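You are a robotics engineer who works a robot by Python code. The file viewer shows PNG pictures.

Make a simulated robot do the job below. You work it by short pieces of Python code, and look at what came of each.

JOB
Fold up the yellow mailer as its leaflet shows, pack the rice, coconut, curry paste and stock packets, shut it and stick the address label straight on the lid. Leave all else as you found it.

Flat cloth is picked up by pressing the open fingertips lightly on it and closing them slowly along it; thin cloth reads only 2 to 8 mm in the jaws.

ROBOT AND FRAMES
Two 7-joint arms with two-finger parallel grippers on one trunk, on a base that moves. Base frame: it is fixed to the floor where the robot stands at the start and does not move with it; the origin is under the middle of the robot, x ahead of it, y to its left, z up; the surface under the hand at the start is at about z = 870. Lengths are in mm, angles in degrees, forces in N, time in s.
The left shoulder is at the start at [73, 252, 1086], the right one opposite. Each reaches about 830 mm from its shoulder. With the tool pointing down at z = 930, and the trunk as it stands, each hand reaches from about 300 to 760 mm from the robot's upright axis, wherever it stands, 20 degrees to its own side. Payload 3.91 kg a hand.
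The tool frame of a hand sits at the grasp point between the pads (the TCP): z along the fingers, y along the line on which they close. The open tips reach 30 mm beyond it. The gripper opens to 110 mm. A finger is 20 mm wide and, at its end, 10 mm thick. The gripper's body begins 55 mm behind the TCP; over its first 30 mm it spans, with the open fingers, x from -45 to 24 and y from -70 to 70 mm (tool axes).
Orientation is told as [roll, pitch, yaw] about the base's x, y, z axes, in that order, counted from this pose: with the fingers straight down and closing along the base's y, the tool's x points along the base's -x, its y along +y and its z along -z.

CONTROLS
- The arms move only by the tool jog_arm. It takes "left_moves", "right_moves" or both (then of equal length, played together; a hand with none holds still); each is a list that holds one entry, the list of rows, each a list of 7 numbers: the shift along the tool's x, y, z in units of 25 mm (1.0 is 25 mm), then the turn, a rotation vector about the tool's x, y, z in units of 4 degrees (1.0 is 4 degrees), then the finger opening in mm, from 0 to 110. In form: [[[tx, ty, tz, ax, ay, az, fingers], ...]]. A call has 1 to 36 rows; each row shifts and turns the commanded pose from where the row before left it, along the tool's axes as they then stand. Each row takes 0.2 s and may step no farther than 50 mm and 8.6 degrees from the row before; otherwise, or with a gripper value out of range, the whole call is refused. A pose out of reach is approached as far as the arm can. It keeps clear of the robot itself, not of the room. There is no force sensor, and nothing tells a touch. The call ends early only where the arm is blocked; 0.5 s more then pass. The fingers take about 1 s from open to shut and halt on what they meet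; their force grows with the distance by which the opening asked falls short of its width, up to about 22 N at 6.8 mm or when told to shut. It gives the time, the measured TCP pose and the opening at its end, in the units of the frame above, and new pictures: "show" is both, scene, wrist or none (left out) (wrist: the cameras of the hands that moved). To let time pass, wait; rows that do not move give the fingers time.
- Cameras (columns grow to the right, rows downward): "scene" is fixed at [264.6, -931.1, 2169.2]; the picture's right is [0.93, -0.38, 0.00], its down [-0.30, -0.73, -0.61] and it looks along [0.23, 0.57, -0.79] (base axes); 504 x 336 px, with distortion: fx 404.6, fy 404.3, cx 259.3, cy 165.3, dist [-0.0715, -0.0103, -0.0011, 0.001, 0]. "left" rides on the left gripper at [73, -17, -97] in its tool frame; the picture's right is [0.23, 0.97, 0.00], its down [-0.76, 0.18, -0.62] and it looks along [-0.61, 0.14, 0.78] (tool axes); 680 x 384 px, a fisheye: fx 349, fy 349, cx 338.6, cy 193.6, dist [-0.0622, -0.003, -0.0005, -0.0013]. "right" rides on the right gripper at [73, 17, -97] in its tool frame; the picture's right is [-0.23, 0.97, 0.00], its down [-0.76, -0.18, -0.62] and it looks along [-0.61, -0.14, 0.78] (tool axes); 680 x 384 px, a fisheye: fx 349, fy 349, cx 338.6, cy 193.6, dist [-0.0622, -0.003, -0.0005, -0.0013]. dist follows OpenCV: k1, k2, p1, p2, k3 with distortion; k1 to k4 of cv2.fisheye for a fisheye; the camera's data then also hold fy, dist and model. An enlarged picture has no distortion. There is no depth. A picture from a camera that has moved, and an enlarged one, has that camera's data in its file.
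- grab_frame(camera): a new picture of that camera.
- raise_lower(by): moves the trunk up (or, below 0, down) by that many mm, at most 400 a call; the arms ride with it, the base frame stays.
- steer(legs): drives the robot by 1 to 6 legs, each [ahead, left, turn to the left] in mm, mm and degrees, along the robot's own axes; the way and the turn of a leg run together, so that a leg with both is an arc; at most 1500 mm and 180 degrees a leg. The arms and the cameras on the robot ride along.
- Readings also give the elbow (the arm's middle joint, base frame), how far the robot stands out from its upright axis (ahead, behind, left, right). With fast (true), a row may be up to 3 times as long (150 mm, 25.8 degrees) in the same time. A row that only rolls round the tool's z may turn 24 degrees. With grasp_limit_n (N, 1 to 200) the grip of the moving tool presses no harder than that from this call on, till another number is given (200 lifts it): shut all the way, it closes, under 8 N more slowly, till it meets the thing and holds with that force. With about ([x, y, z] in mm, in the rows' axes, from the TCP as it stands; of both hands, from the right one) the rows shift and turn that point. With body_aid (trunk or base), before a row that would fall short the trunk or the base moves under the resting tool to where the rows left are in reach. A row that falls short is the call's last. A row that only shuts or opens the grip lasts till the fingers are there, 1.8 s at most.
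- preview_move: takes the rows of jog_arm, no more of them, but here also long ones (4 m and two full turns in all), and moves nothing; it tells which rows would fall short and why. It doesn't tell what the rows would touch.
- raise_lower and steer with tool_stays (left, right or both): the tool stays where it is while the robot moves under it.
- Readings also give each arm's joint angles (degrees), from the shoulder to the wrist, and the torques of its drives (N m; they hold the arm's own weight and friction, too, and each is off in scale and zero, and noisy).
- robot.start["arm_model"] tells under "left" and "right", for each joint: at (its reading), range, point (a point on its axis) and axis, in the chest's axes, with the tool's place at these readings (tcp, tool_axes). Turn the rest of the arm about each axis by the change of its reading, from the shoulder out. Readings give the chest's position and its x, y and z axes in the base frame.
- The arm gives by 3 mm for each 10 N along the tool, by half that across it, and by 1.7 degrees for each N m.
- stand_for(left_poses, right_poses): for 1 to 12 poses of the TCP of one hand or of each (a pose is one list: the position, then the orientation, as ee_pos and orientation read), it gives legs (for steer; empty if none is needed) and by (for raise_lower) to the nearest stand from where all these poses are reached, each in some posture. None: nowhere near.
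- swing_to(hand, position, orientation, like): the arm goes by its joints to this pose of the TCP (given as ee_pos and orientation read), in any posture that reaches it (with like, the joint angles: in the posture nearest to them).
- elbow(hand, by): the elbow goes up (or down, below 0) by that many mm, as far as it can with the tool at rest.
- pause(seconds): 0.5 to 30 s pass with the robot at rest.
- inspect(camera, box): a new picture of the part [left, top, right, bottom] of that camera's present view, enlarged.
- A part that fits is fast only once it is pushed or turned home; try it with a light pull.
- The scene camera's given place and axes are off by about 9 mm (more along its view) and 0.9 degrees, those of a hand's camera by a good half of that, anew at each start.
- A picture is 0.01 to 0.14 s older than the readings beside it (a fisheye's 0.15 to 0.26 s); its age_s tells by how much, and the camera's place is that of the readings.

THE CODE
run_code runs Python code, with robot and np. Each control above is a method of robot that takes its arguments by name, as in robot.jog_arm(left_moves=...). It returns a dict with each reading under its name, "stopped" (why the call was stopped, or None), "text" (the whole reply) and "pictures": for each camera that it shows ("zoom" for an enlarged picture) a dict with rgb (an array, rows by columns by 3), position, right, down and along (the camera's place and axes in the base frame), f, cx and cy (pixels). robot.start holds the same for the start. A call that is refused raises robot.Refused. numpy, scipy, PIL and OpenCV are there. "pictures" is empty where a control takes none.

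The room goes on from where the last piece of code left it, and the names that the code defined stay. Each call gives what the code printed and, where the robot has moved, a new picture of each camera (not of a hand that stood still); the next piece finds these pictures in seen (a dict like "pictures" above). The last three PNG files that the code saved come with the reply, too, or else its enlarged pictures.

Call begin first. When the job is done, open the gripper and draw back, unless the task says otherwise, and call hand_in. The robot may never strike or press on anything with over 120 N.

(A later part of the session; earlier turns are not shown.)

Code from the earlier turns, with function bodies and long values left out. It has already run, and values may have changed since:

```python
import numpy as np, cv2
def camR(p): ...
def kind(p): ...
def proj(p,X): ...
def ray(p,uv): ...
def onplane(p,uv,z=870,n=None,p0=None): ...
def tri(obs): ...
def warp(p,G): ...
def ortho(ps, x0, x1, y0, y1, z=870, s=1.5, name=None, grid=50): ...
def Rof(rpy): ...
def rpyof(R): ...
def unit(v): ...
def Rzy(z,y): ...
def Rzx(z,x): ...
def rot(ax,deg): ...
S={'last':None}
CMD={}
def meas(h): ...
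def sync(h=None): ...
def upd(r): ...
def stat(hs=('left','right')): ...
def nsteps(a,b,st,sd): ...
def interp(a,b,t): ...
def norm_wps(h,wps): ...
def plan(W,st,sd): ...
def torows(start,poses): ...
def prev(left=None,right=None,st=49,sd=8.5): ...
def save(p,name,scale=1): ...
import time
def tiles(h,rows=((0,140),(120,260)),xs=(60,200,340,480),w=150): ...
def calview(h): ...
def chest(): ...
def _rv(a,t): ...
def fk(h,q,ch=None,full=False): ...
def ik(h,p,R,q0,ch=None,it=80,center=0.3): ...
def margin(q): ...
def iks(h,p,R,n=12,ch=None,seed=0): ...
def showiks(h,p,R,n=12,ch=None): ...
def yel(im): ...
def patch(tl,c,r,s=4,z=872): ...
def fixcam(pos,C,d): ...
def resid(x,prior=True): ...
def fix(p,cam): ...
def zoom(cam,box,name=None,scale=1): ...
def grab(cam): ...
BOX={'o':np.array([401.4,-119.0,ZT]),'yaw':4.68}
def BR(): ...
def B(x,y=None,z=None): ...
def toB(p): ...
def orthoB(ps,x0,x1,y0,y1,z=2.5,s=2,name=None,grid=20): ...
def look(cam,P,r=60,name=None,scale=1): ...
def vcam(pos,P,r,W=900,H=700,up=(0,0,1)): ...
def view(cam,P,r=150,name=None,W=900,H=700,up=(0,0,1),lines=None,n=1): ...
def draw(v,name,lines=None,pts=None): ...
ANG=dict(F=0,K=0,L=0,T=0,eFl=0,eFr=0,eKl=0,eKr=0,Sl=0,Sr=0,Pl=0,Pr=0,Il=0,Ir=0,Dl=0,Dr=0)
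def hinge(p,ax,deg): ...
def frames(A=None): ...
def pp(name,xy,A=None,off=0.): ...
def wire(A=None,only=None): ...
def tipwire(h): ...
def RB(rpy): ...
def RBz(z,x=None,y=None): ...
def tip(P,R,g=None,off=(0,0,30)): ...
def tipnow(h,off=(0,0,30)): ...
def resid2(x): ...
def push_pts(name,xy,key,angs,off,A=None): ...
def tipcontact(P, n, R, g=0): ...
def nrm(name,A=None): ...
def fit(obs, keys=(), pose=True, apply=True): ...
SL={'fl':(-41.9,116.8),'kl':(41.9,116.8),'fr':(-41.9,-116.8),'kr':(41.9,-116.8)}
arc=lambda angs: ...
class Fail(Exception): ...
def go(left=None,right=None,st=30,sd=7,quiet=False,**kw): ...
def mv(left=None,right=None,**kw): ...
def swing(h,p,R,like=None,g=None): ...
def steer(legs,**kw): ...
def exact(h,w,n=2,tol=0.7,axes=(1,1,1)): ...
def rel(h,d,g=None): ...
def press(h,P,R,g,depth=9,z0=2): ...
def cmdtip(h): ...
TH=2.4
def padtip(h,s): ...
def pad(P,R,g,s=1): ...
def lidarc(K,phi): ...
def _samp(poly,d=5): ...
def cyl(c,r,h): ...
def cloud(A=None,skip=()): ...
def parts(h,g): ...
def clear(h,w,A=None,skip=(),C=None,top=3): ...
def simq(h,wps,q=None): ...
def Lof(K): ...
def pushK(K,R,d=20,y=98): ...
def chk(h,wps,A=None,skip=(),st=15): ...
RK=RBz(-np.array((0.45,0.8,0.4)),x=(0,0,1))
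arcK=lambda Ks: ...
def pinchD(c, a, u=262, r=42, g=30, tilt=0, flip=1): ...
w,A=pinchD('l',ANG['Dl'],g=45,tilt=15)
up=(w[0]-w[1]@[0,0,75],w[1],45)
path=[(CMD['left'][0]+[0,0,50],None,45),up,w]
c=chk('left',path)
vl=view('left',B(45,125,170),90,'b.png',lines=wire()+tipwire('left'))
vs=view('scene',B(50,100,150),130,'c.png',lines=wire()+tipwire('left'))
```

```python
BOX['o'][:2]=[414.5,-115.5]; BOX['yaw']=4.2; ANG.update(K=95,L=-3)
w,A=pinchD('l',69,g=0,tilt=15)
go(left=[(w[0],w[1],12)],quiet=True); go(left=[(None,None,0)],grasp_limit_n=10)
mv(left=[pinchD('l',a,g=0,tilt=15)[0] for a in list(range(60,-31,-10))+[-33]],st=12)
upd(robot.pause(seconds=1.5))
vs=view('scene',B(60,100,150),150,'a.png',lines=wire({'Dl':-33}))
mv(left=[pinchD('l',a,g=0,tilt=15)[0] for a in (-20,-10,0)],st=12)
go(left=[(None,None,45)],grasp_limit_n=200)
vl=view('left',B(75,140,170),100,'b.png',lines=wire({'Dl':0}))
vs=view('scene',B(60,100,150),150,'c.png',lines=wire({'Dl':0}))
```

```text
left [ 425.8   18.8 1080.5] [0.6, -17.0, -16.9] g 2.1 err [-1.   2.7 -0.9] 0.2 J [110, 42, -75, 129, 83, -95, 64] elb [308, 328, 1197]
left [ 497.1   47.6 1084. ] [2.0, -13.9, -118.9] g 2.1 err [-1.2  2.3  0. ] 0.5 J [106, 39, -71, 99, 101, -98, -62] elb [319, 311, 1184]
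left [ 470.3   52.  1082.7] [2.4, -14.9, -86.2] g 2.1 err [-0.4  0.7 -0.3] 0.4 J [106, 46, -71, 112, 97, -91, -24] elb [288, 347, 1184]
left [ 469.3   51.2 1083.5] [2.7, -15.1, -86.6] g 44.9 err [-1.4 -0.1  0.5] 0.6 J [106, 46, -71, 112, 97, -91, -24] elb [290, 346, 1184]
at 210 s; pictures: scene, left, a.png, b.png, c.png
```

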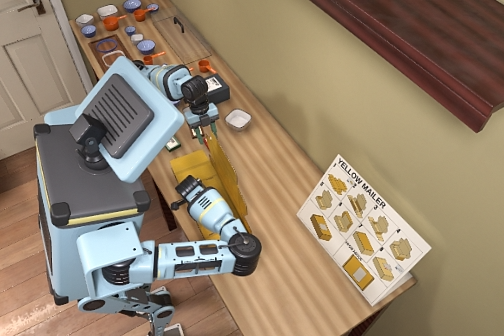

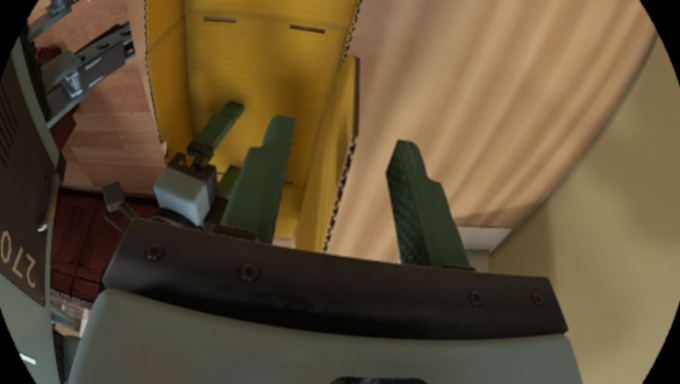

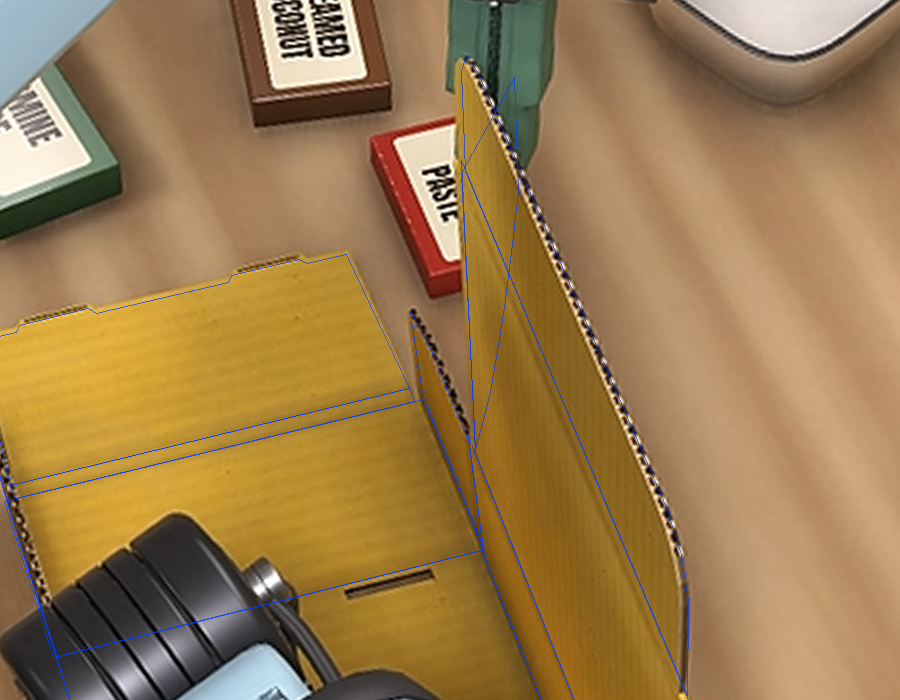

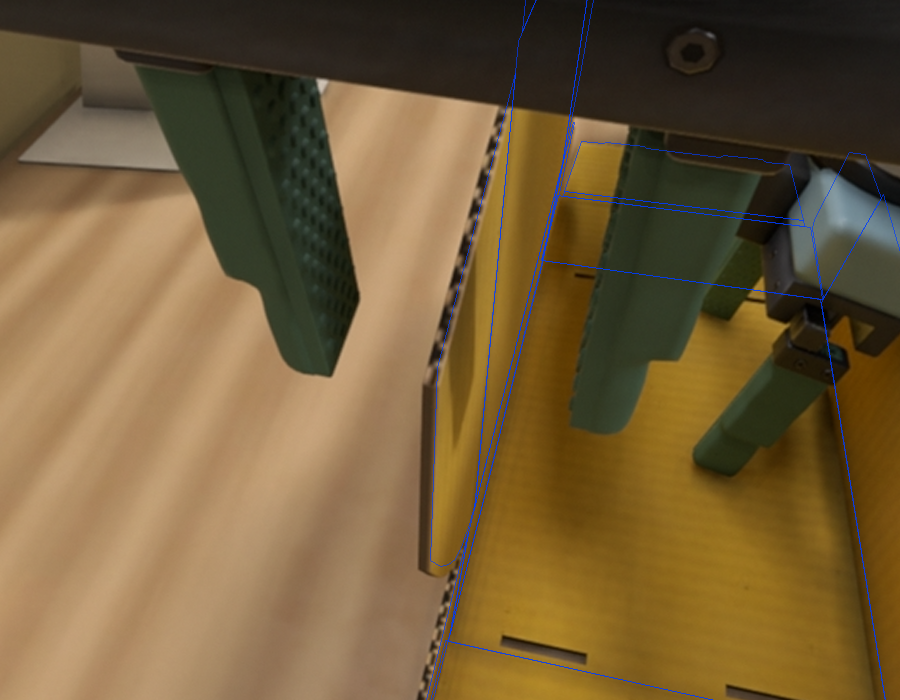

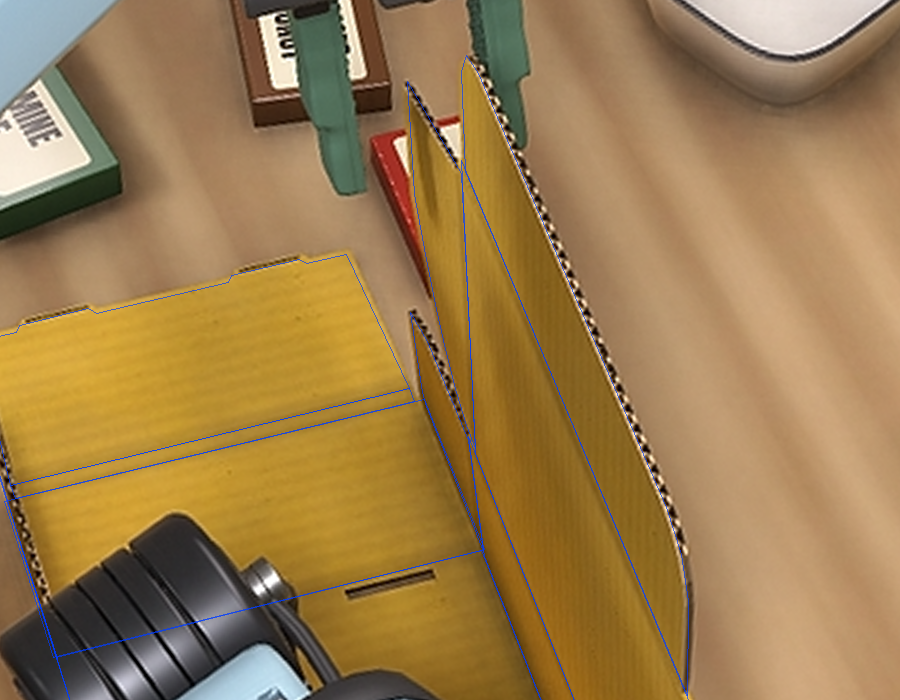

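```python
ANG.update(Dl=0)
RP=RBz([0.55,-0.35,-0.75],x=[-0.6,0.8,0])
def backK(K):
    A={'K':K,'L':-3-min(20,(95-K)*0.55)}; return tipcontact(pp('L',(235,92),A,TH/2)[0],-nrm('L',A),RP),A
for K in (95,80,58): w,A=backK(K); print(K,toB(w[0]+RP@[0,0,30]),clear('left',w,A))
w,_=backK(95)
path=[(CMD['left'][0]-CMD['left'][1]@[0,0,55],None,45),(CMD['left'][0]+BR()@[-45,10,55],None,0),(w[0]+BR()@[-20,10,20],RP,0),(w[0]+BR()@[-6,0,0],RP,0)]
if chk('left',path)>3:
    mv(left=path,st=20)
    mv(left=[backK(K)[0] for K in (95,88,80,72,65,58)],st=10)
    vs=view('scene',B(110,0,80),230,'a.png',lines=wire(backK(58)[1]))
    mv(left=[backK(K)[0] for K in (65,72,80,88,95)]+[path[-2]],st=12)
vl=view('left',B(79,80,60),130,'b.png',lines=wire({'K':90,'L':-3}))
vs=view('scene',B(60,0,100),230,'c.png',lines=wire({'K':90,'L':-3}))
```

```text
95 [ 58.14  93.6  147.57] [(1.1, 'tip+', 'L'), (8.1, 'tip-', 'L'), (12.2, 'fin+', 'L'), (14.6, 'fin+', 'Dl'), (21.3, 'body', 'Dl')]
80 [111.21  90.99 143.74] [(0.5, 'tip+', 'L'), (5.9, 'tip-', 'L'), (20.8, 'fin+', 'L'), (22.1, 'fin+', 'Dl'), (29.4, 'fin-', 'L')]
58 [181.28  79.47 114.47] [(0.6, 'tip+', 'L'), (2.3, 'tip-', 'L'), (26.8, 'fin+', 'L'), (27.3, 'fin+', 'Dl'), (29.5, 'fin-', 'L')]
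chk left 17 [(6.2, 'tip+', 'L', 16), (14.0, 'tip-', 'L', 16), (17.9, 'tip+', 'Dl', 15), (18.2, 'fin+', 'L', 16), (20.1, 'fin+', 'Dl', 16), (21.3, 'tip-', 'Dl', 0)]
left [ 441.1   -8.3 1039.4] [21.5, -35.9, -61.9] g 0.0 err [-1.2  0.7 -1.5] 0.2 J [95, 48, -76, 139, 50, -77, 32] elb [278, 351, 1136]
left [ 570.1  -13.9 1007.8] [21.6, -35.9, -61.9] g 0.0 err [-2.  -0.3 -0. ] 0.3 J [96, 39, -79, 111, 53, -64, 16] elb [312, 316, 1128]
left [ 424.8    0.9 1061.7] [21.5, -36.0, -61.9] g 0.0 err [-2.8  1.   0.8] 0.2 J [98, 50, -74, 143, 55, -78, 33] elb [271, 358, 1153]
at 221 s; pictures: scene, left, a.png, b.png, c.png
```

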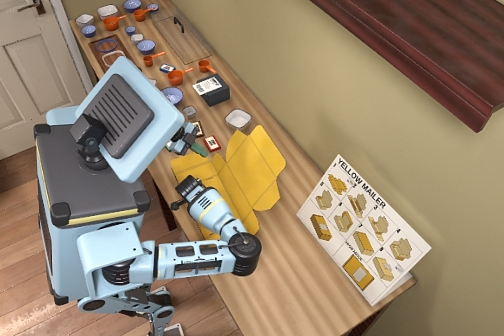

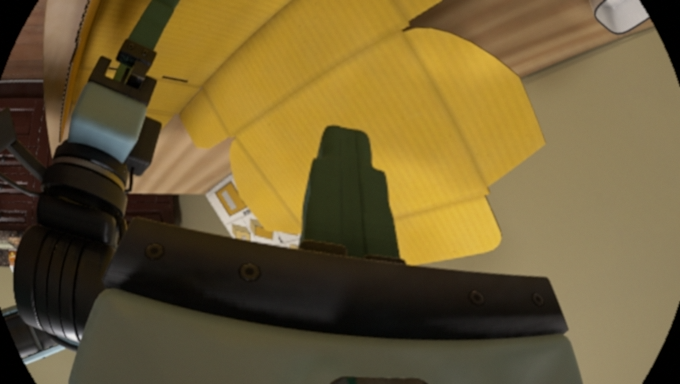

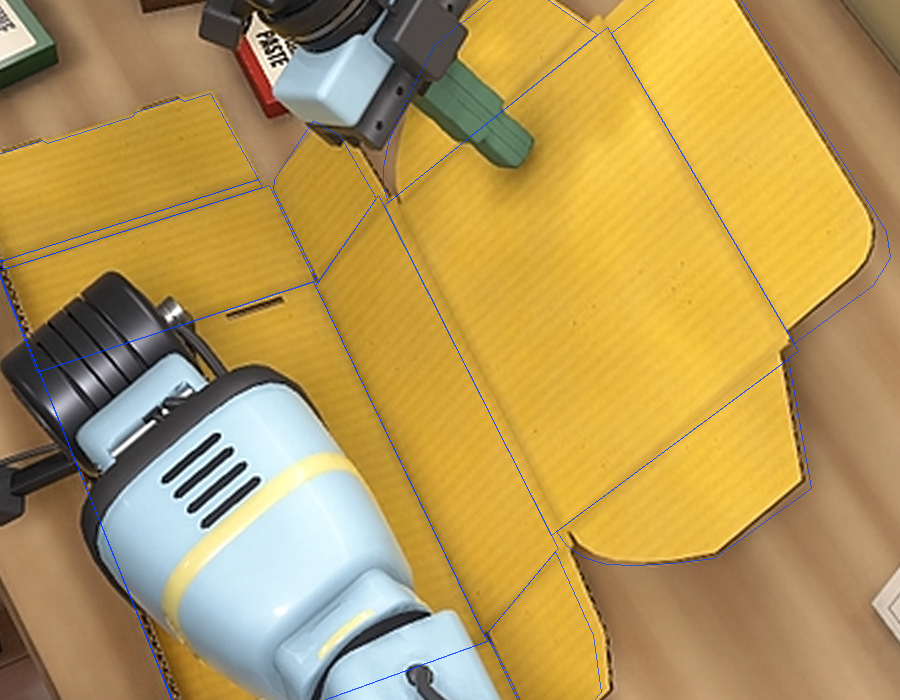

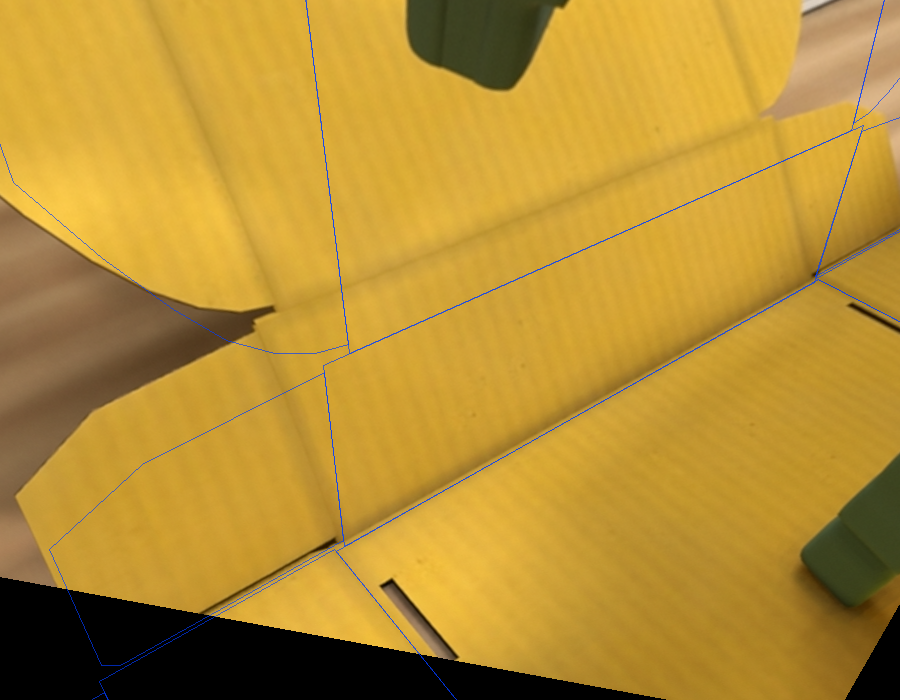

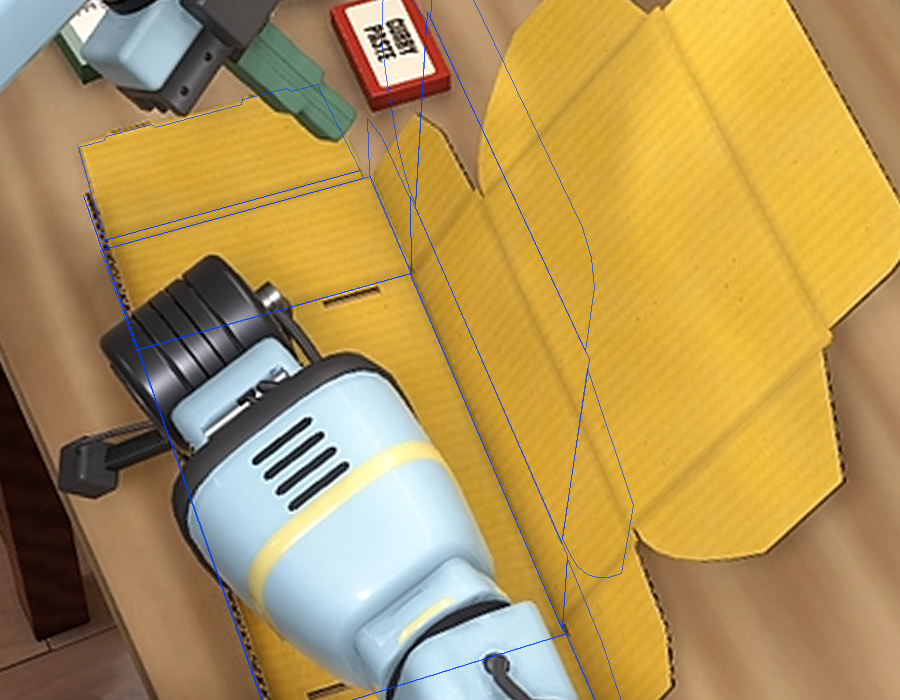

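```python
fit([(vl,(15,496),'eKl',(134.5,195),1),(vl,(93,411),'eKl',(147,170),1),(vl,(254,321),'K',(152.5,120.5),1),(vl,(851,103),'eKr',(147,-170),1),(vs,(353,296),'base',SL['kl'],1),(vs,(832,335),'L',(307.5,-112.5),1),(vs,(841,481),'Dr',(279,-176),1),(vs,(660,8),'L',(307.5,112.5),1),(vs,(417,116),'eKl',(134.5,195))],keys=['K','L'],pose=False)
K0=ANG['K']
w0=tipcontact(pp('L',(167.5,93),None,-TH/2)[0],nrm('L'),RK); t0=toB(w0[0]+RK@[0,0,30]); print(t0)
path=[rel('left',[0,70,20]),tip([110,240,170],RK,0),tip([160,200,75],RK,0),tip(t0+[14,50,-8],RK,0),tip(t0+[8,0,-5],RK,0)]
c=chk('left',path)
if c>2:
    mv(left=path,st=22)
    mv(left=arcK([K for K in range(60,121,5) if K>K0-3]+[122]),st=10)
    upd(robot.pause(seconds=2))
    vs0=view('scene',B(50,0,110),230,'a.png',lines=wire(dict(K=122,L=Lof(122))))
    mv(left=arcK([116,110,104,98,92,86,80,74]),st=8)
    vl=view('left',B(70,100,70),150,'b.png',lines=wire({'K':90,'L':-3}))
    vs=view('scene',B(60,0,100),230,'c.png',lines=wire({'K':90,'L':-3}))
```

```text
pose [ 414.5 -115.5  870.7] 4.2 d [0. 0. 0.] {'K': 58.4, 'L': -6.5} res [2.6 2.4 2.7 1.6 1.2 1.4 1.3 1.  0.4]
[138.67  91.55  65.24]
chk left 48 [(-6.5, 'body', 'Dl', 47), (-6.2, 'cam', 'Dl', 47), (9.1, 'fin+', 'Dl', 47), (9.6, 'tip+', 'L', 47), (10.2, 'brk', 'Dl', 47), (11.9, 'tip+', 'Dl', 46)]
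at 221 s; pictures: none, as the robot has not moved
```

```python
def search(h,posefn,As,n=300,seed=0,zc=None,spread=0.5,skip=(),q0=None,show=6):
    rs=np.random.RandomState(seed); Cs=[cloud(A,skip) for A in As]; res=[]
    q0=S['last'][h+'_joint angles'] if q0 is None else q0
    for i in range(n):
        z=unit(unit(zc)+spread*rs.uniform(-1,1,3)); xx=rs.normal(size=3); R=RBz(z,x=xx)
        c=min(min(d for d,a,b in clear(h,posefn(R,A),C=C,top=1) if not a.startswith('tip')) for A,C in zip(As,Cs))
        if c<3: continue
        q=q0; m=99
        for A in As:
            w=posefn(R,A); q,e=ik(h,w[0],w[1],q,it=40); m=min(m,margin(q) if e<2 else -1)
            if m<0: break
        if m>3: res.append((min(c,14)+min(m,20)*0.7,c,m,R,q))
    res.sort(key=lambda r:-r[0])
    for s,c,m,R,q in res[:show]: Rb=BR().T@R; print(round(c,1),round(m),'z',Rb[:,2],'x',Rb[:,0],np.round(q))
    return res
fn=lambda R,A: tipcontact(pp('L',(165,98),A,-TH/2)[0],nrm('L',A),R)
t0=time.time()
res=search('left',fn,[dict(K=58,L=-6),dict(K=90,L=3),dict(K=122,L=-18)],n=400,zc=(-0.6,-0.65,-0.45),spread=0.25,q0=[88,25,-75,50,130,-95,60]); print(time.time()-t0)
```

```text
3.0 3 z [-0.6  -0.75 -0.27] x [-0.64  0.24  0.73] [ 72.  30. -56.  72. 129. -97.  48.]
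33.43983578681946
at 221 s; pictures: none, as the robot has not moved
```

```python
def forkL(A,g,u=185,y=100,t=22,off=0,s=1):
    M=frames(A)['L'][:3,:3]; z=M@np.array([-np.sin(np.radians(t)),-s*np.cos(np.radians(t)),0]); R=RBz(z,x=M@[1,0,0.])
    return tip(pp('L',(u,s*y),A,off)[0],R,g)
for A in (dict(K=58.4,L=-6.5),dict(K=90,L=0),dict(K=122,L=-18)):
    w=forkL(A,24); print(A,clear('left',w,A)); showiks('left',w[0],w[1],n=6)
w=forkL(ANG,40); out=(w[0]-w[1]@[0,0,100],w[1],40)
path=[rel('left',[0,70,20]),tip([100,250,190],w[1],40),out,w]
print(chk('left',path),prev(left=path))
```

```text
{'K': 58.4, 'L': -6.5} [(10.8, 'tip-', 'Dl'), (10.8, 'tip-', 'L'), (-5.9, 'body', 'Dl'), (9.1, 'cam', 'Dl'), (10.8, 'fin-', 'Dl')]
   [ 93  39 -90  71 -22  69 -60] m 46 elb [ 306.  314. 1109.] wr [ 580.  201. 1025.]
   [ 75  35 -57  71 -48  78 -46] m 37 elb [ 287.  295. 1040.] wr [ 580.  201. 1025.]
   [ 71  32 -47  71 125 -82 137] m 33 elb [ 283.  283. 1021.] wr [ 580.  201. 1025.]
{'K': 90, 'L': 0} [(10.8, 'tip-', 'L'), (10.8, 'tip-', 'Dl'), (-5.9, 'body', 'Dl'), (9.1, 'cam', 'Dl'), (10.8, 'fin-', 'Dl')]
   [ 63  49 -49 104 119 -56 116] m 40 elb [ 211.  357. 1034.] wr [ 472.  193. 1060.]
   [ 50  37 -26 104 104 -72 123] m 40 elb [200. 306. 966.] wr [ 472.  193. 1060.]
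   [ 53  41 -33 104 -72  67 -59] m 40 elb [202. 325. 986.] wr [ 472.  193. 1060.]
   [ 64  50 -51 104 -60  55 -64] m 40 elb [ 212.  359. 1038.] wr [ 472.  193. 1060.]
   [ 95  56 -93 104 -31  40 -84] m 40 elb [ 238.  381. 1135.] wr [ 472.  193. 1060.]
{'K': 122, 'L': -18} [(10.8, 'tip-', 'Dl'), (10.8, 'tip-', 'L'), (-5.9, 'body', 'Dl'), (9.1, 'cam', 'Dl'), (10.8, 'fin-', 'Dl')]
   [ 58  59 -54 117 118 -41 104] m 27 elb [ 169.  388. 1051.] wr [ 405.  189. 1045.]
   [ 35  36 -17 117  95 -70 114] m 27 elb [140. 300. 934.] wr [ 405.  189. 1045.]
   [ 50  55 -43 117 -68  47 -72] m 27 elb [ 160.  375. 1022.] wr [ 405.  189. 1045.]
   [ 37  40 -21 117 -81  65 -66] m 27 elb [143. 320. 951.] wr [ 405.  189. 1045.]
   [ 90  63 -93 117 -37  28 -95] m 27 elb [ 199.  402. 1130.] wr [ 405.  189. 1045.]
chk left 47 [(-5.9, 'body', 'Dl', 46), (9.1, 'cam', 'Dl', 46), (18.8, 'fin+', 'Dl', 42), (18.8, 'fin-', 'Dl', 42), (18.8, 'tip+', 'Dl', 40), (18.8, 'tip+', 'L', 45)]
-5.9 left hand would fall short: row 3, 19, 20, 21, 22, 23, 24 (row 3: joint 4 at its end (1 is at the shoulder); short by 3.0 mm and 6.0 degrees; another posture of the arm reaches the last pose; with body_aid the robot looks for a place from which the rows are in reach)
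at 221 s; pictures: scene
```

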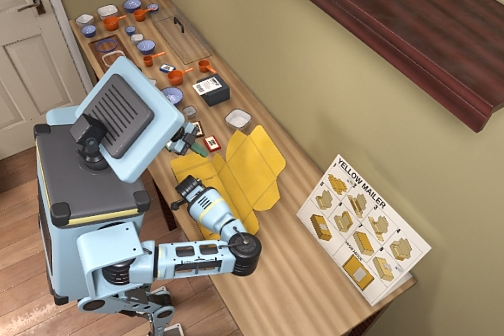

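```python
fk_=lambda A,g,off=0: forkL(A,g,u=182,y=104,t=12,off=off)
for A in (dict(K=58.4,L=-6.5),dict(K=122,L=-18)): print(clear('left',fk_(A,20),A))
w=fk_(ANG,40); out=(w[0]-w[1]@[0,0,90]+[0,0,15],w[1],40)
path=[rel('left',[30,60,20]),tip([110,230,170],RK,40),(out[0]+[0,0,40],w[1],40),out,w]
c=chk('left',path); t=prev(left=path); print(t)
if c>3 and 'every' in t:
    mv(left=path,st=22)
    vl=view('left',B(130,110,80),130,'b.png',lines=wire()+tipwire('left'))
    print(prev(left=[fk_(dict(K=K,L=min(0,104-K)),10) for K in range(60,125,8)]))
```

```text
[(8.8, 'tip-', 'Dl'), (8.8, 'tip+', 'Dl'), (5.0, 'body', 'Dl'), (8.8, 'fin-', 'Dl'), (8.8, 'fin+', 'Dl')]
[(8.8, 'tip-', 'Dl'), (8.8, 'tip-', 'L'), (5.0, 'body', 'Dl'), (8.8, 'fin-', 'Dl'), (8.8, 'fin+', 'Dl')]
chk left 50 [(5.0, 'body', 'Dl', 49), (11.2, 'tip-', 'Dl', 43), (14.8, 'fin-', 'Dl', 46), (17.6, 'tip-', 'L', 48), (18.1, 'body', 'cup', 43), (18.8, 'fin+', 'Dl', 49)]
every row is in reach
left [543.1  27.7 961.3] [74.6, 50.5, 164.9] g 40.0 err [-1.1 -0.  -0.9] 0.4 J [70, 39, -57, 75, 140, -70, 129] elb [263, 312, 1027]
every row is in reach
at 230 s; pictures: scene, left, b.png
```

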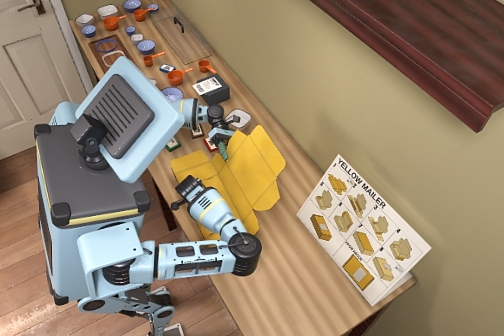

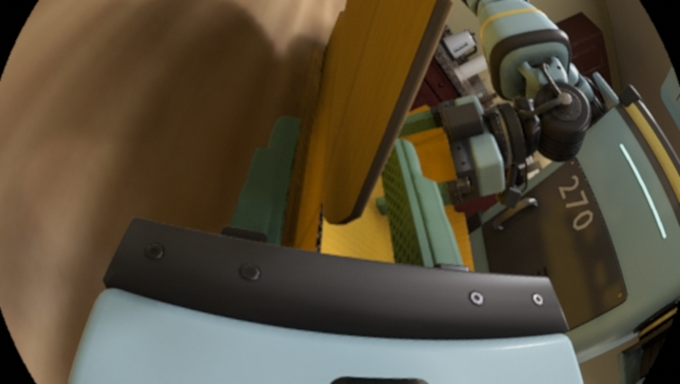

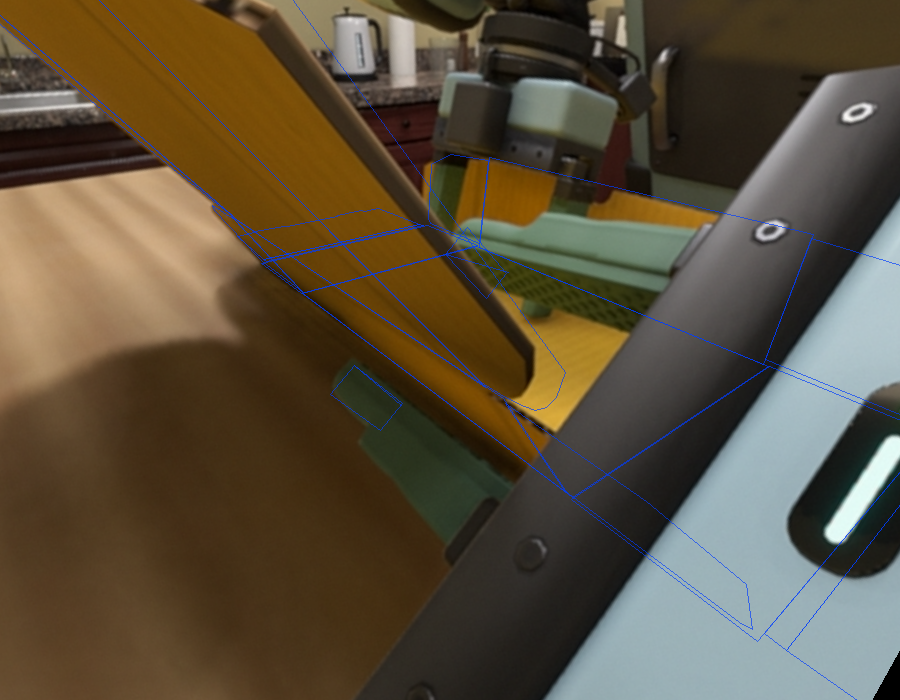

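```python
Lf=lambda K: min(2,104-K) if K>70 else -3
mv(left=[fk_(dict(K=K,L=Lf(K)),14,5.8) for K in list(range(60,121,6))+[122]],st=10)
upd(robot.pause(seconds=2))
vs0=view('scene',B(50,0,110),230,'a.png',lines=wire(dict(K=122,L=Lf(122))))
mv(left=[fk_(dict(K=K,L=Lf(K)),14,5.8) for K in (116,110,104)]+[fk_(dict(K=96,L=-2),30,0),fk_(dict(K=89,L=-3),50,0)],st=8)
upd(robot.pause(seconds=2))
vl=view('left',B(79,110,70),110,'b.png',lines=wire({'K':90,'L':-3}))
vs=view('scene',B(60,0,100),230,'c.png',lines=wire({'K':90,'L':-3}))
```

```text
left [431.4  20.3 967.3] [-50.7, 71.1, 45.5] g 15.6 err [0.2 0.9 0.2] 0.8 J [48, 55, -45, 112, 130, -45, 88] elb [150, 375, 1018]
left [486.   24.8 978.2] [18.5, 77.2, 112.0] g 49.9 err [-1.8  1.2 -2.3] 0.3 J [60, 49, -50, 98, 134, -56, 105] elb [205, 355, 1023]
at 241 s; pictures: scene, left, a.png, b.png, c.png
```

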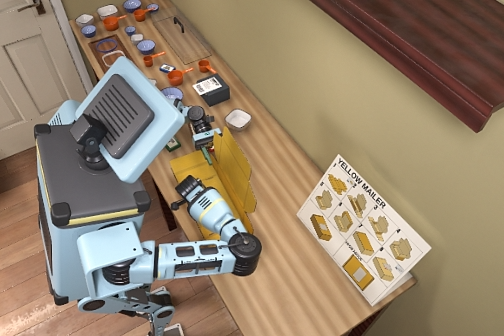

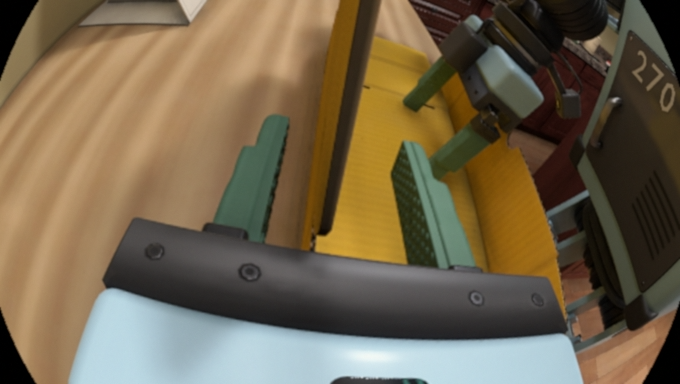

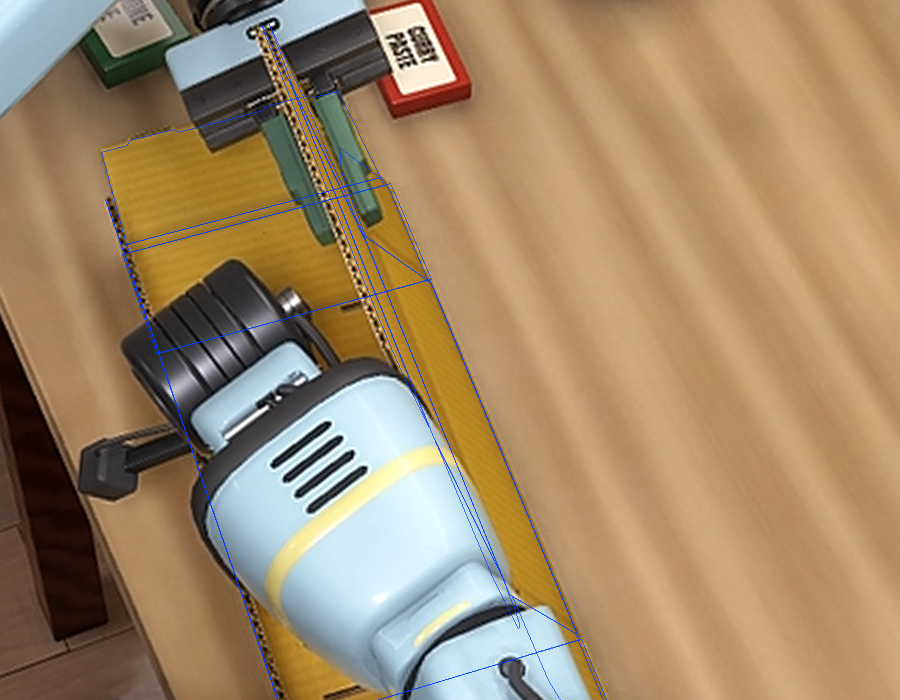

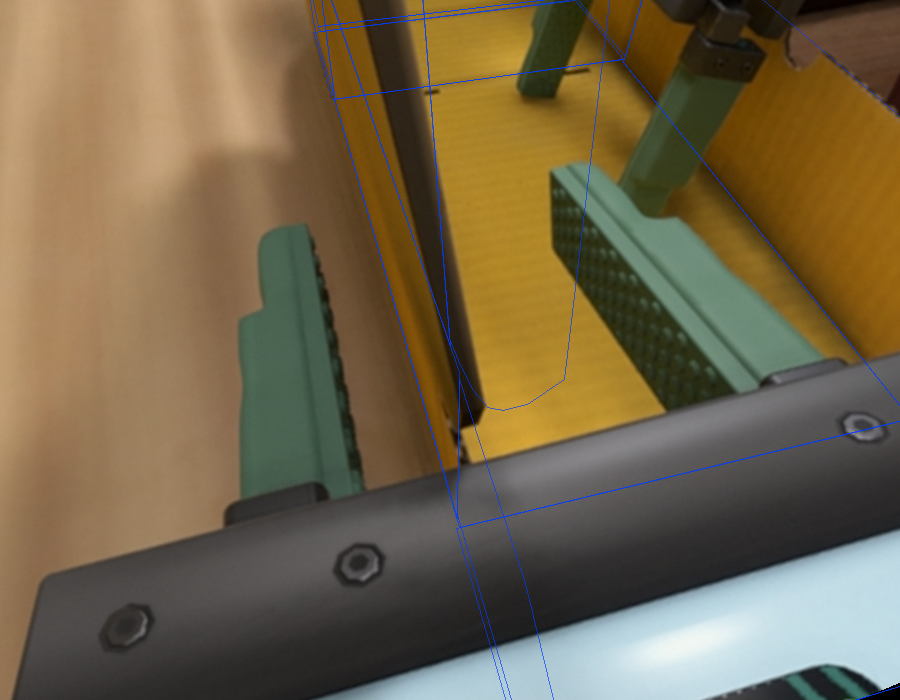

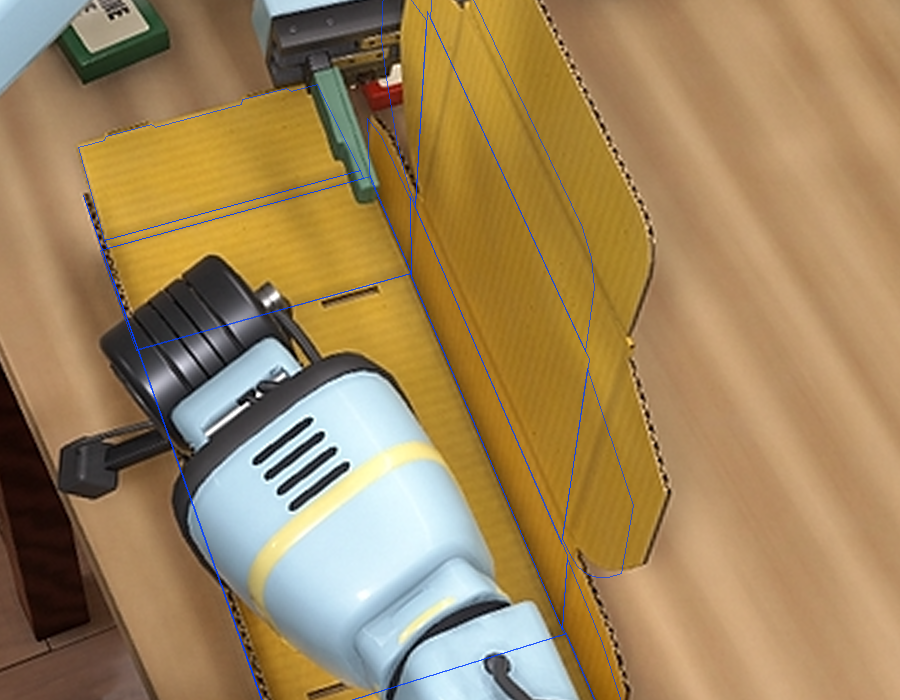

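```python
ANG.update(K=88,L=-7,Dl=-1)
p=(CMD['left'][0]-CMD['left'][1]@[0,0,100],None,50)
RV=RB([0,0,-90])
path=[p,tip([20,230,170],RK,0),tip([-60,190,150],RV,0)]
if chk('left',path)>3: mv(left=path,st=22)
RH=RB([0,0,0])
go(right=[rel('right',[0,0,22])],st=8)
path=[tip([5,-45,22],RH,100)]
if chk('right',path)>2: mv(right=path,st=10); press('right',[5,-45],RH,100,9)
vl=view('left',B(0,110,30),150,'b.png',lines=wire())
vr=view('right',B(-30,-45,20),140,'a.png',lines=wire(),up=BR()@[1,0,0])
vs=view('scene',B(0,0,60),280,'c.png',lines=wire())
```

```text
chk left 39 [(16.6, 'fin-', 'Dl', 0), (16.8, 'tip-', 'Dl', 2), (18.9, 'body', 'Dl', 0), (19.1, 'tip-', 'L', 0), (28.0, 'fin+', 'Dl', 0), (28.2, 'tip+', 'Dl', 2)]
left [ 339.8   69.1 1050.5] [0.2, 0.1, -86.0] g 0.0 err [-0.9 -0.5 -0.2] 0.3 J [106, 51, -76, 138, 97, -100, -4] elb [270, 368, 1184]
right [ 389.4 -159.7  917.2] [0.2, -15.0, 4.0] g 100.2 err [-1.4  0.2 -0.5] 0.2 J [98, 21, -97, 125, 60, -91, 106] elb [417, -465, 1125]
chk right 3 [(15.0, 'tip+', 'base', 0), (15.0, 'tip-', 'base', 0), (36.1, 'block', 'L', 2), (44.2, 'fin+', 'base', 0), (44.2, 'fin-', 'base', 0), (44.3, 'body', 'F', 0)]
right [ 422.8 -159.7  920.5] [-0.1, -0.1, 4.1] g 100.2 err [ 0.   0.3 -2.2] 0.2 J [99, 22, -92, 112, 78, -88, 90] elb [417, -470, 1129]
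right press tip [  4.55 -43.94   2.7 ] [9.98, -0.96, 1.93, -0.04, -0.66, 0.84, -0.04]
at 252 s; pictures: scene, right, left, b.png, a.png, c.png
```

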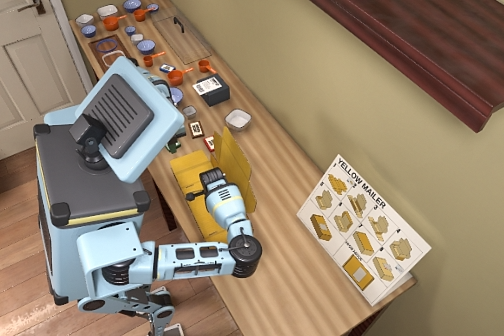

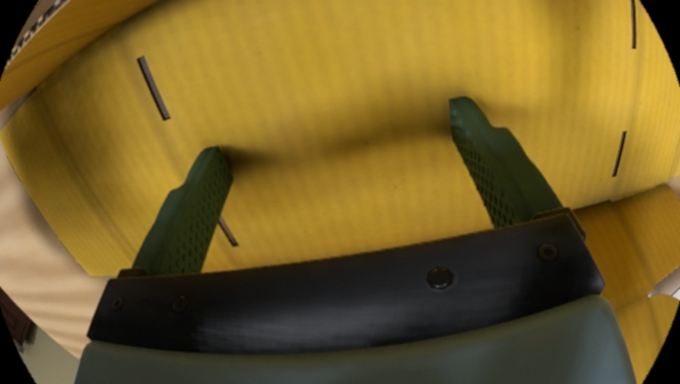

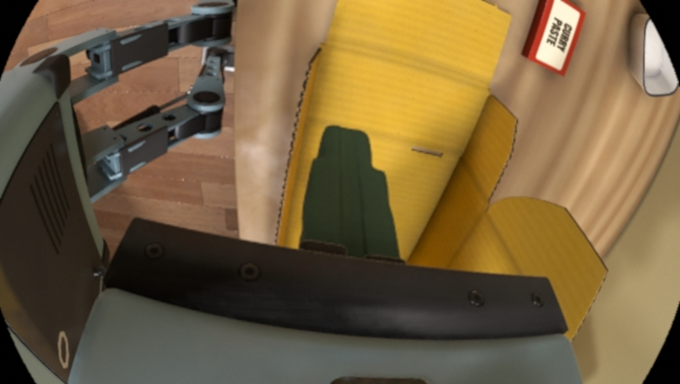

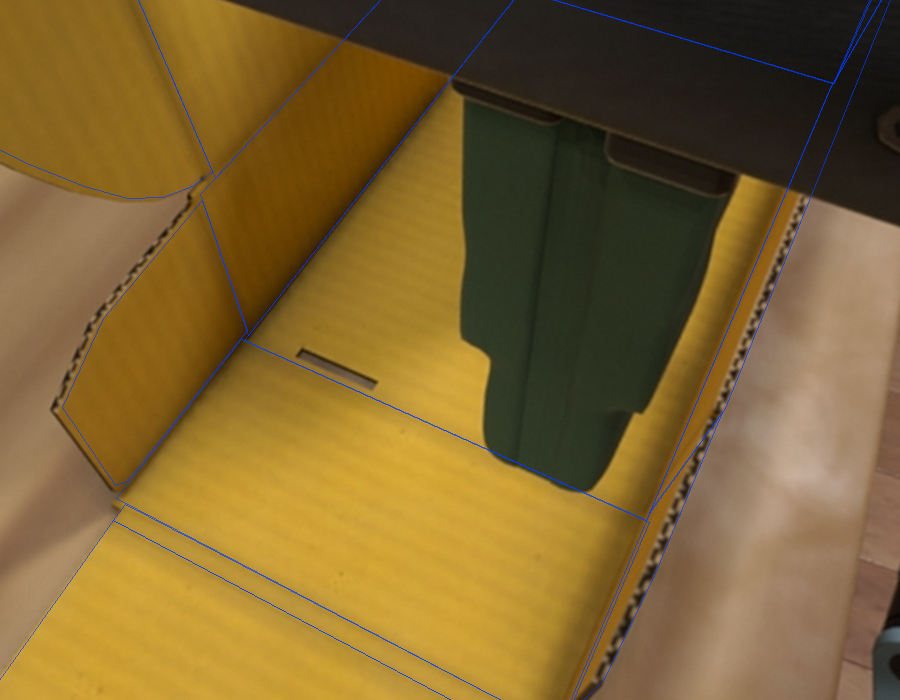

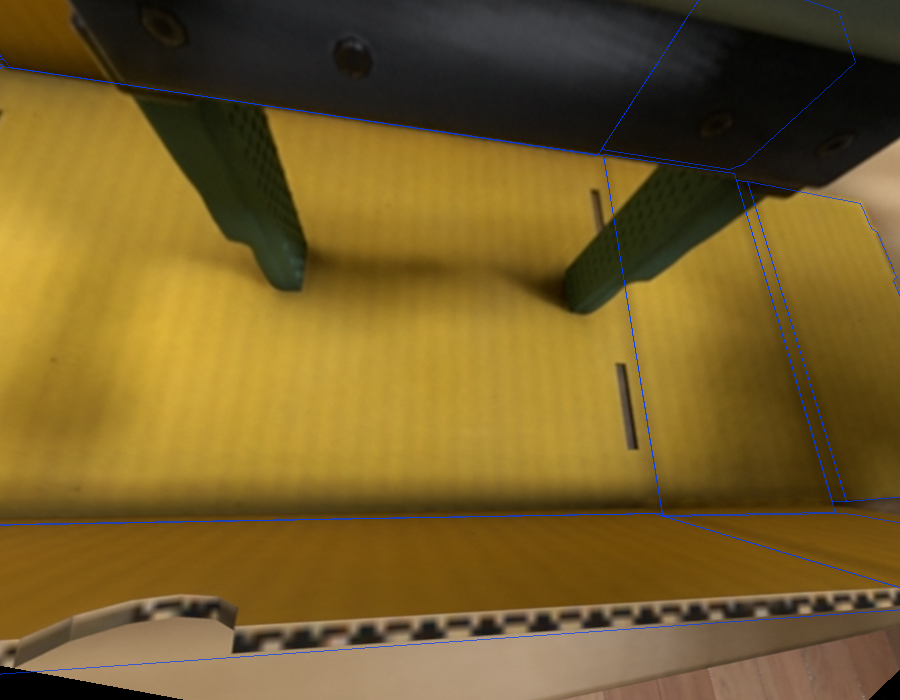

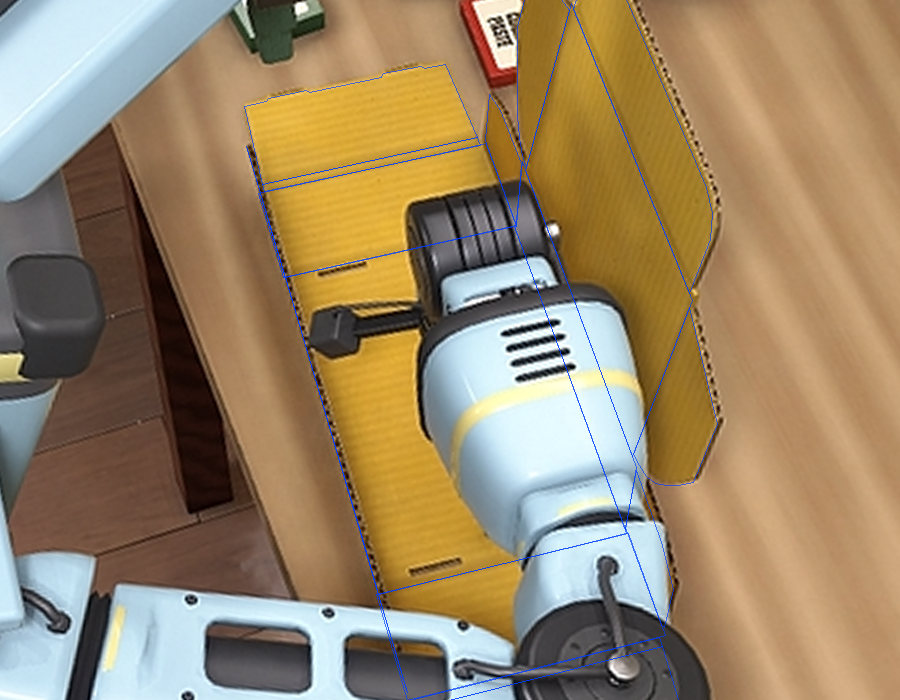

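```python
ANG.update(K=87,F=85)
RV=RB([0,0,-90])
pf=lambda a: tipcontact(pp('F',(-79.5-50,90),{'F':a},-TH/2)[0],nrm('F',{'F':a}),RV)
path=[tip([-106,100,110],RV,0),tip([-106,90,50],RV,0)]
print(clear('left',pf(124),{'F':124}))
if chk('left',path)>3:
    mv(left=path,st=20)
    mv(left=[pf(a) for a in (88,96,104,112,118,123)],st=8); upd(robot.pause(seconds=2))
    vl=view('left',B(-50,100,40),100,'a.png',lines=wire({'F':123}))
    mv(left=[pf(a) for a in (114,104,94,84)]+[path[1]],st=10)
vr=view('right',B(-50,-45,30),140,'b.png',lines=wire({'F':90}),up=BR()@[1,0,0])
vs=view('scene',B(0,0,60),280,'c.png',lines=wire({'F':90}))
```

```text
[(-0.0, 'tip+', 'F'), (8.3, 'tip-', 'F'), (14.2, 'fin+', 'F'), (23.7, 'fin+', 'eFl'), (25.1, 'fin-', 'F')]
chk left 13 [(7.8, 'fin+', 'F', 12), (9.0, 'tip+', 'F', 10), (18.4, 'tip+', 'eFl', 10), (19.0, 'tip-', 'F', 11), (20.0, 'fin-', 'F', 12), (20.6, 'fin+', 'eFl', 12)]
left [301.1 -33.5 949.2] [0.0, 0.1, -85.7] g 0.0 err [-1.1  0.  -1.5] 0.1 J [97, 31, -90, 138, 78, -94, 16] elb [340, 274, 1122]
left [343.9 -30.3 944.3] [0.1, 0.0, -85.7] g 0.0 err [-0.9  0.1 -0.2] 0.1 J [97, 32, -89, 131, 78, -93, 8] elb [337, 278, 1126]
left [301.7 -31.4 950.5] [0.1, 0.1, -85.7] g 0.0 err [-0.5  2.1 -0.2] 0.2 J [97, 31, -90, 138, 78, -94, 16] elb [338, 273, 1125]
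at 260 s; pictures: scene, left, a.png, b.png, c.png
```

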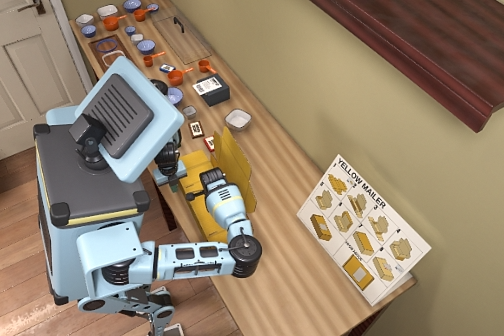

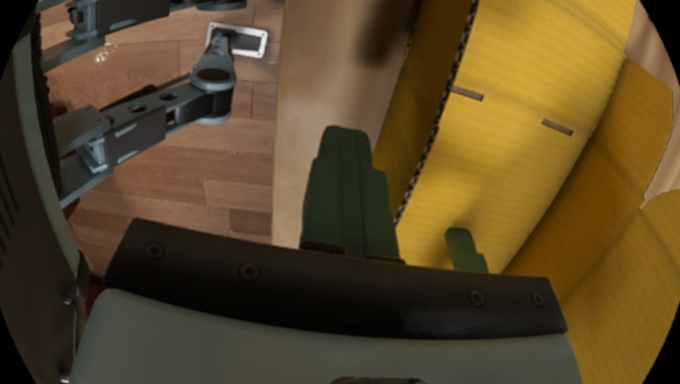

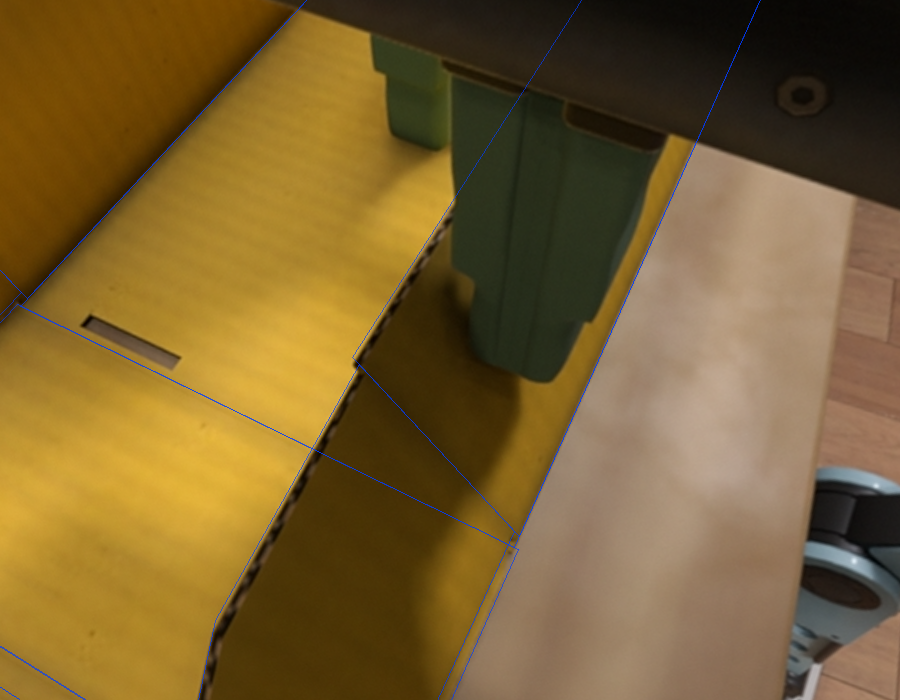

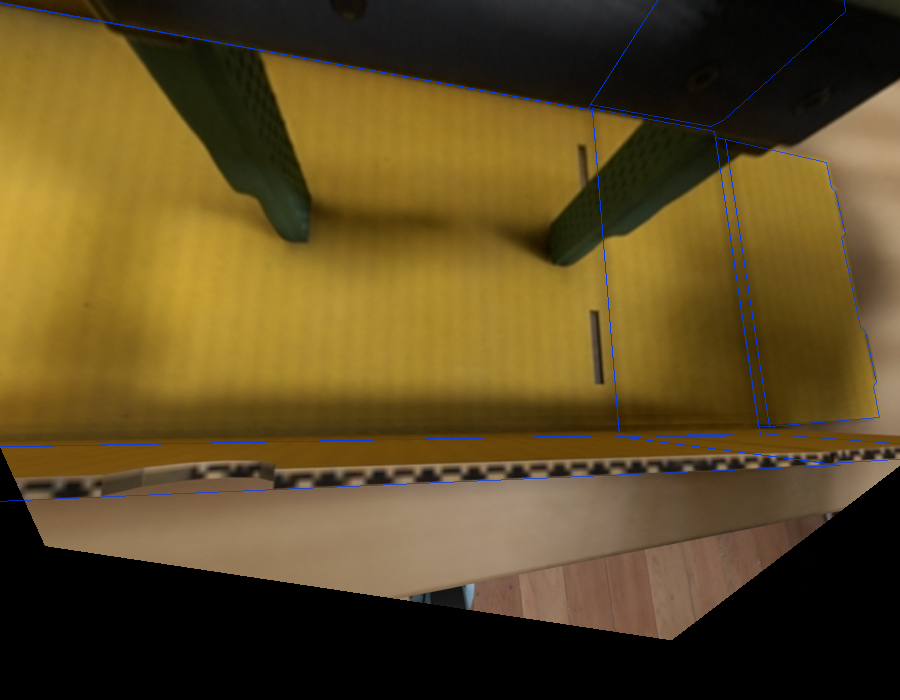

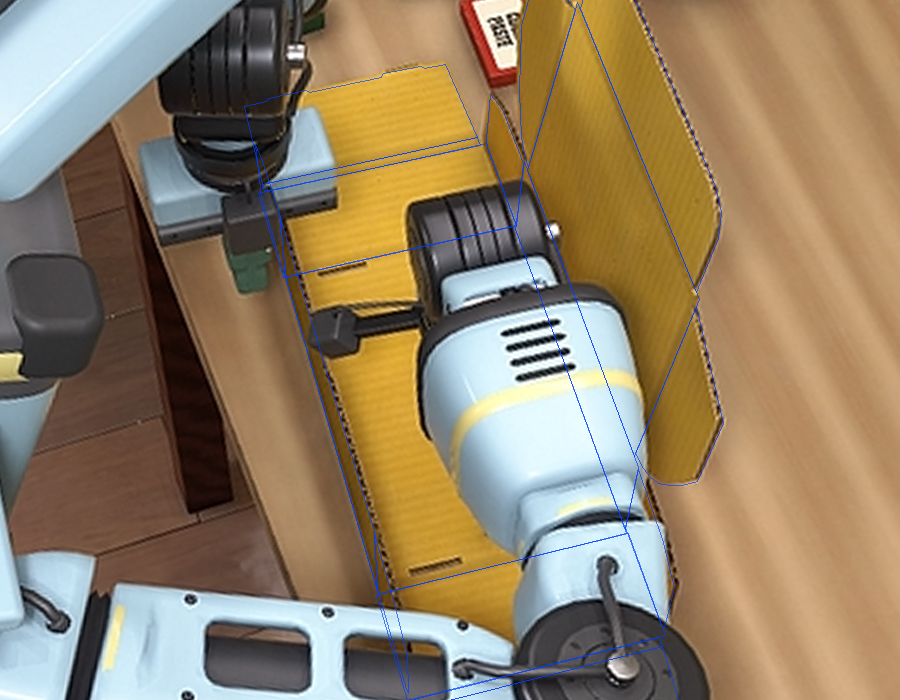

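```python
ANG.update(F=90)
def earpose(nm,a,xx,lean=0.22,r=52,zc=24,extra=(0,0,0)):
    A={nm:a}; s=1 if nm[-1]=='l' else -1; sx=-1 if nm[1]=='F' else 1; n=nrm(nm,A)
    R=RBz(np.array([0,0,-1.])+lean*n+np.array(extra,float),x=xx)
    return tipcontact(pp(nm,(sx*(79.5+zc),s*(120.5+r)),A,-TH/2)[0],n,R),A
for a in (0,45,90,126): w,A=earpose('eFl',a,(0,1,0)); print(a,clear('left',w,A))
w,_=earpose('eFl',0,(0,1,0)); path=[(w[0]+BR()@[-10,0,5],w[1],0)]
arcE=[earpose('eFl',a,(0,1,0))[0] for a in list(range(0,121,12))+[126]]
print(prev(left=path+arcE))
```

```text
0 [(0.4, 'tip+', 'eFl'), (9.8, 'tip-', 'eFl'), (2.7, 'fin+', 'eFl'), (16.3, 'fin-', 'eFl'), (39.5, 'fin+', 'F')]
45 [(0.4, 'tip+', 'eFl'), (7.4, 'tip-', 'eFl'), (3.0, 'fin+', 'eFl'), (12.5, 'fin-', 'eFl'), (40.2, 'fin-', 'F')]
90 [(0.4, 'tip-', 'eFl'), (0.4, 'tip+', 'eFl'), (5.0, 'fin-', 'eFl'), (5.0, 'fin+', 'eFl'), (36.7, 'body', 'F')]
126 [(0.4, 'tip-', 'eFl'), (6.3, 'tip+', 'eFl'), (3.6, 'fin-', 'eFl'), (11.2, 'fin+', 'eFl'), (36.4, 'body', 'L')]
left hand would fall short: row 1, 2 (row 1: joint 4 at its end (1 is at the shoulder); short by 7.0 mm and 1.0 degrees; another posture of the arm reaches the last pose; with body_aid the robot looks for a place from which the rows are in reach)
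at 260 s; pictures: scene
```

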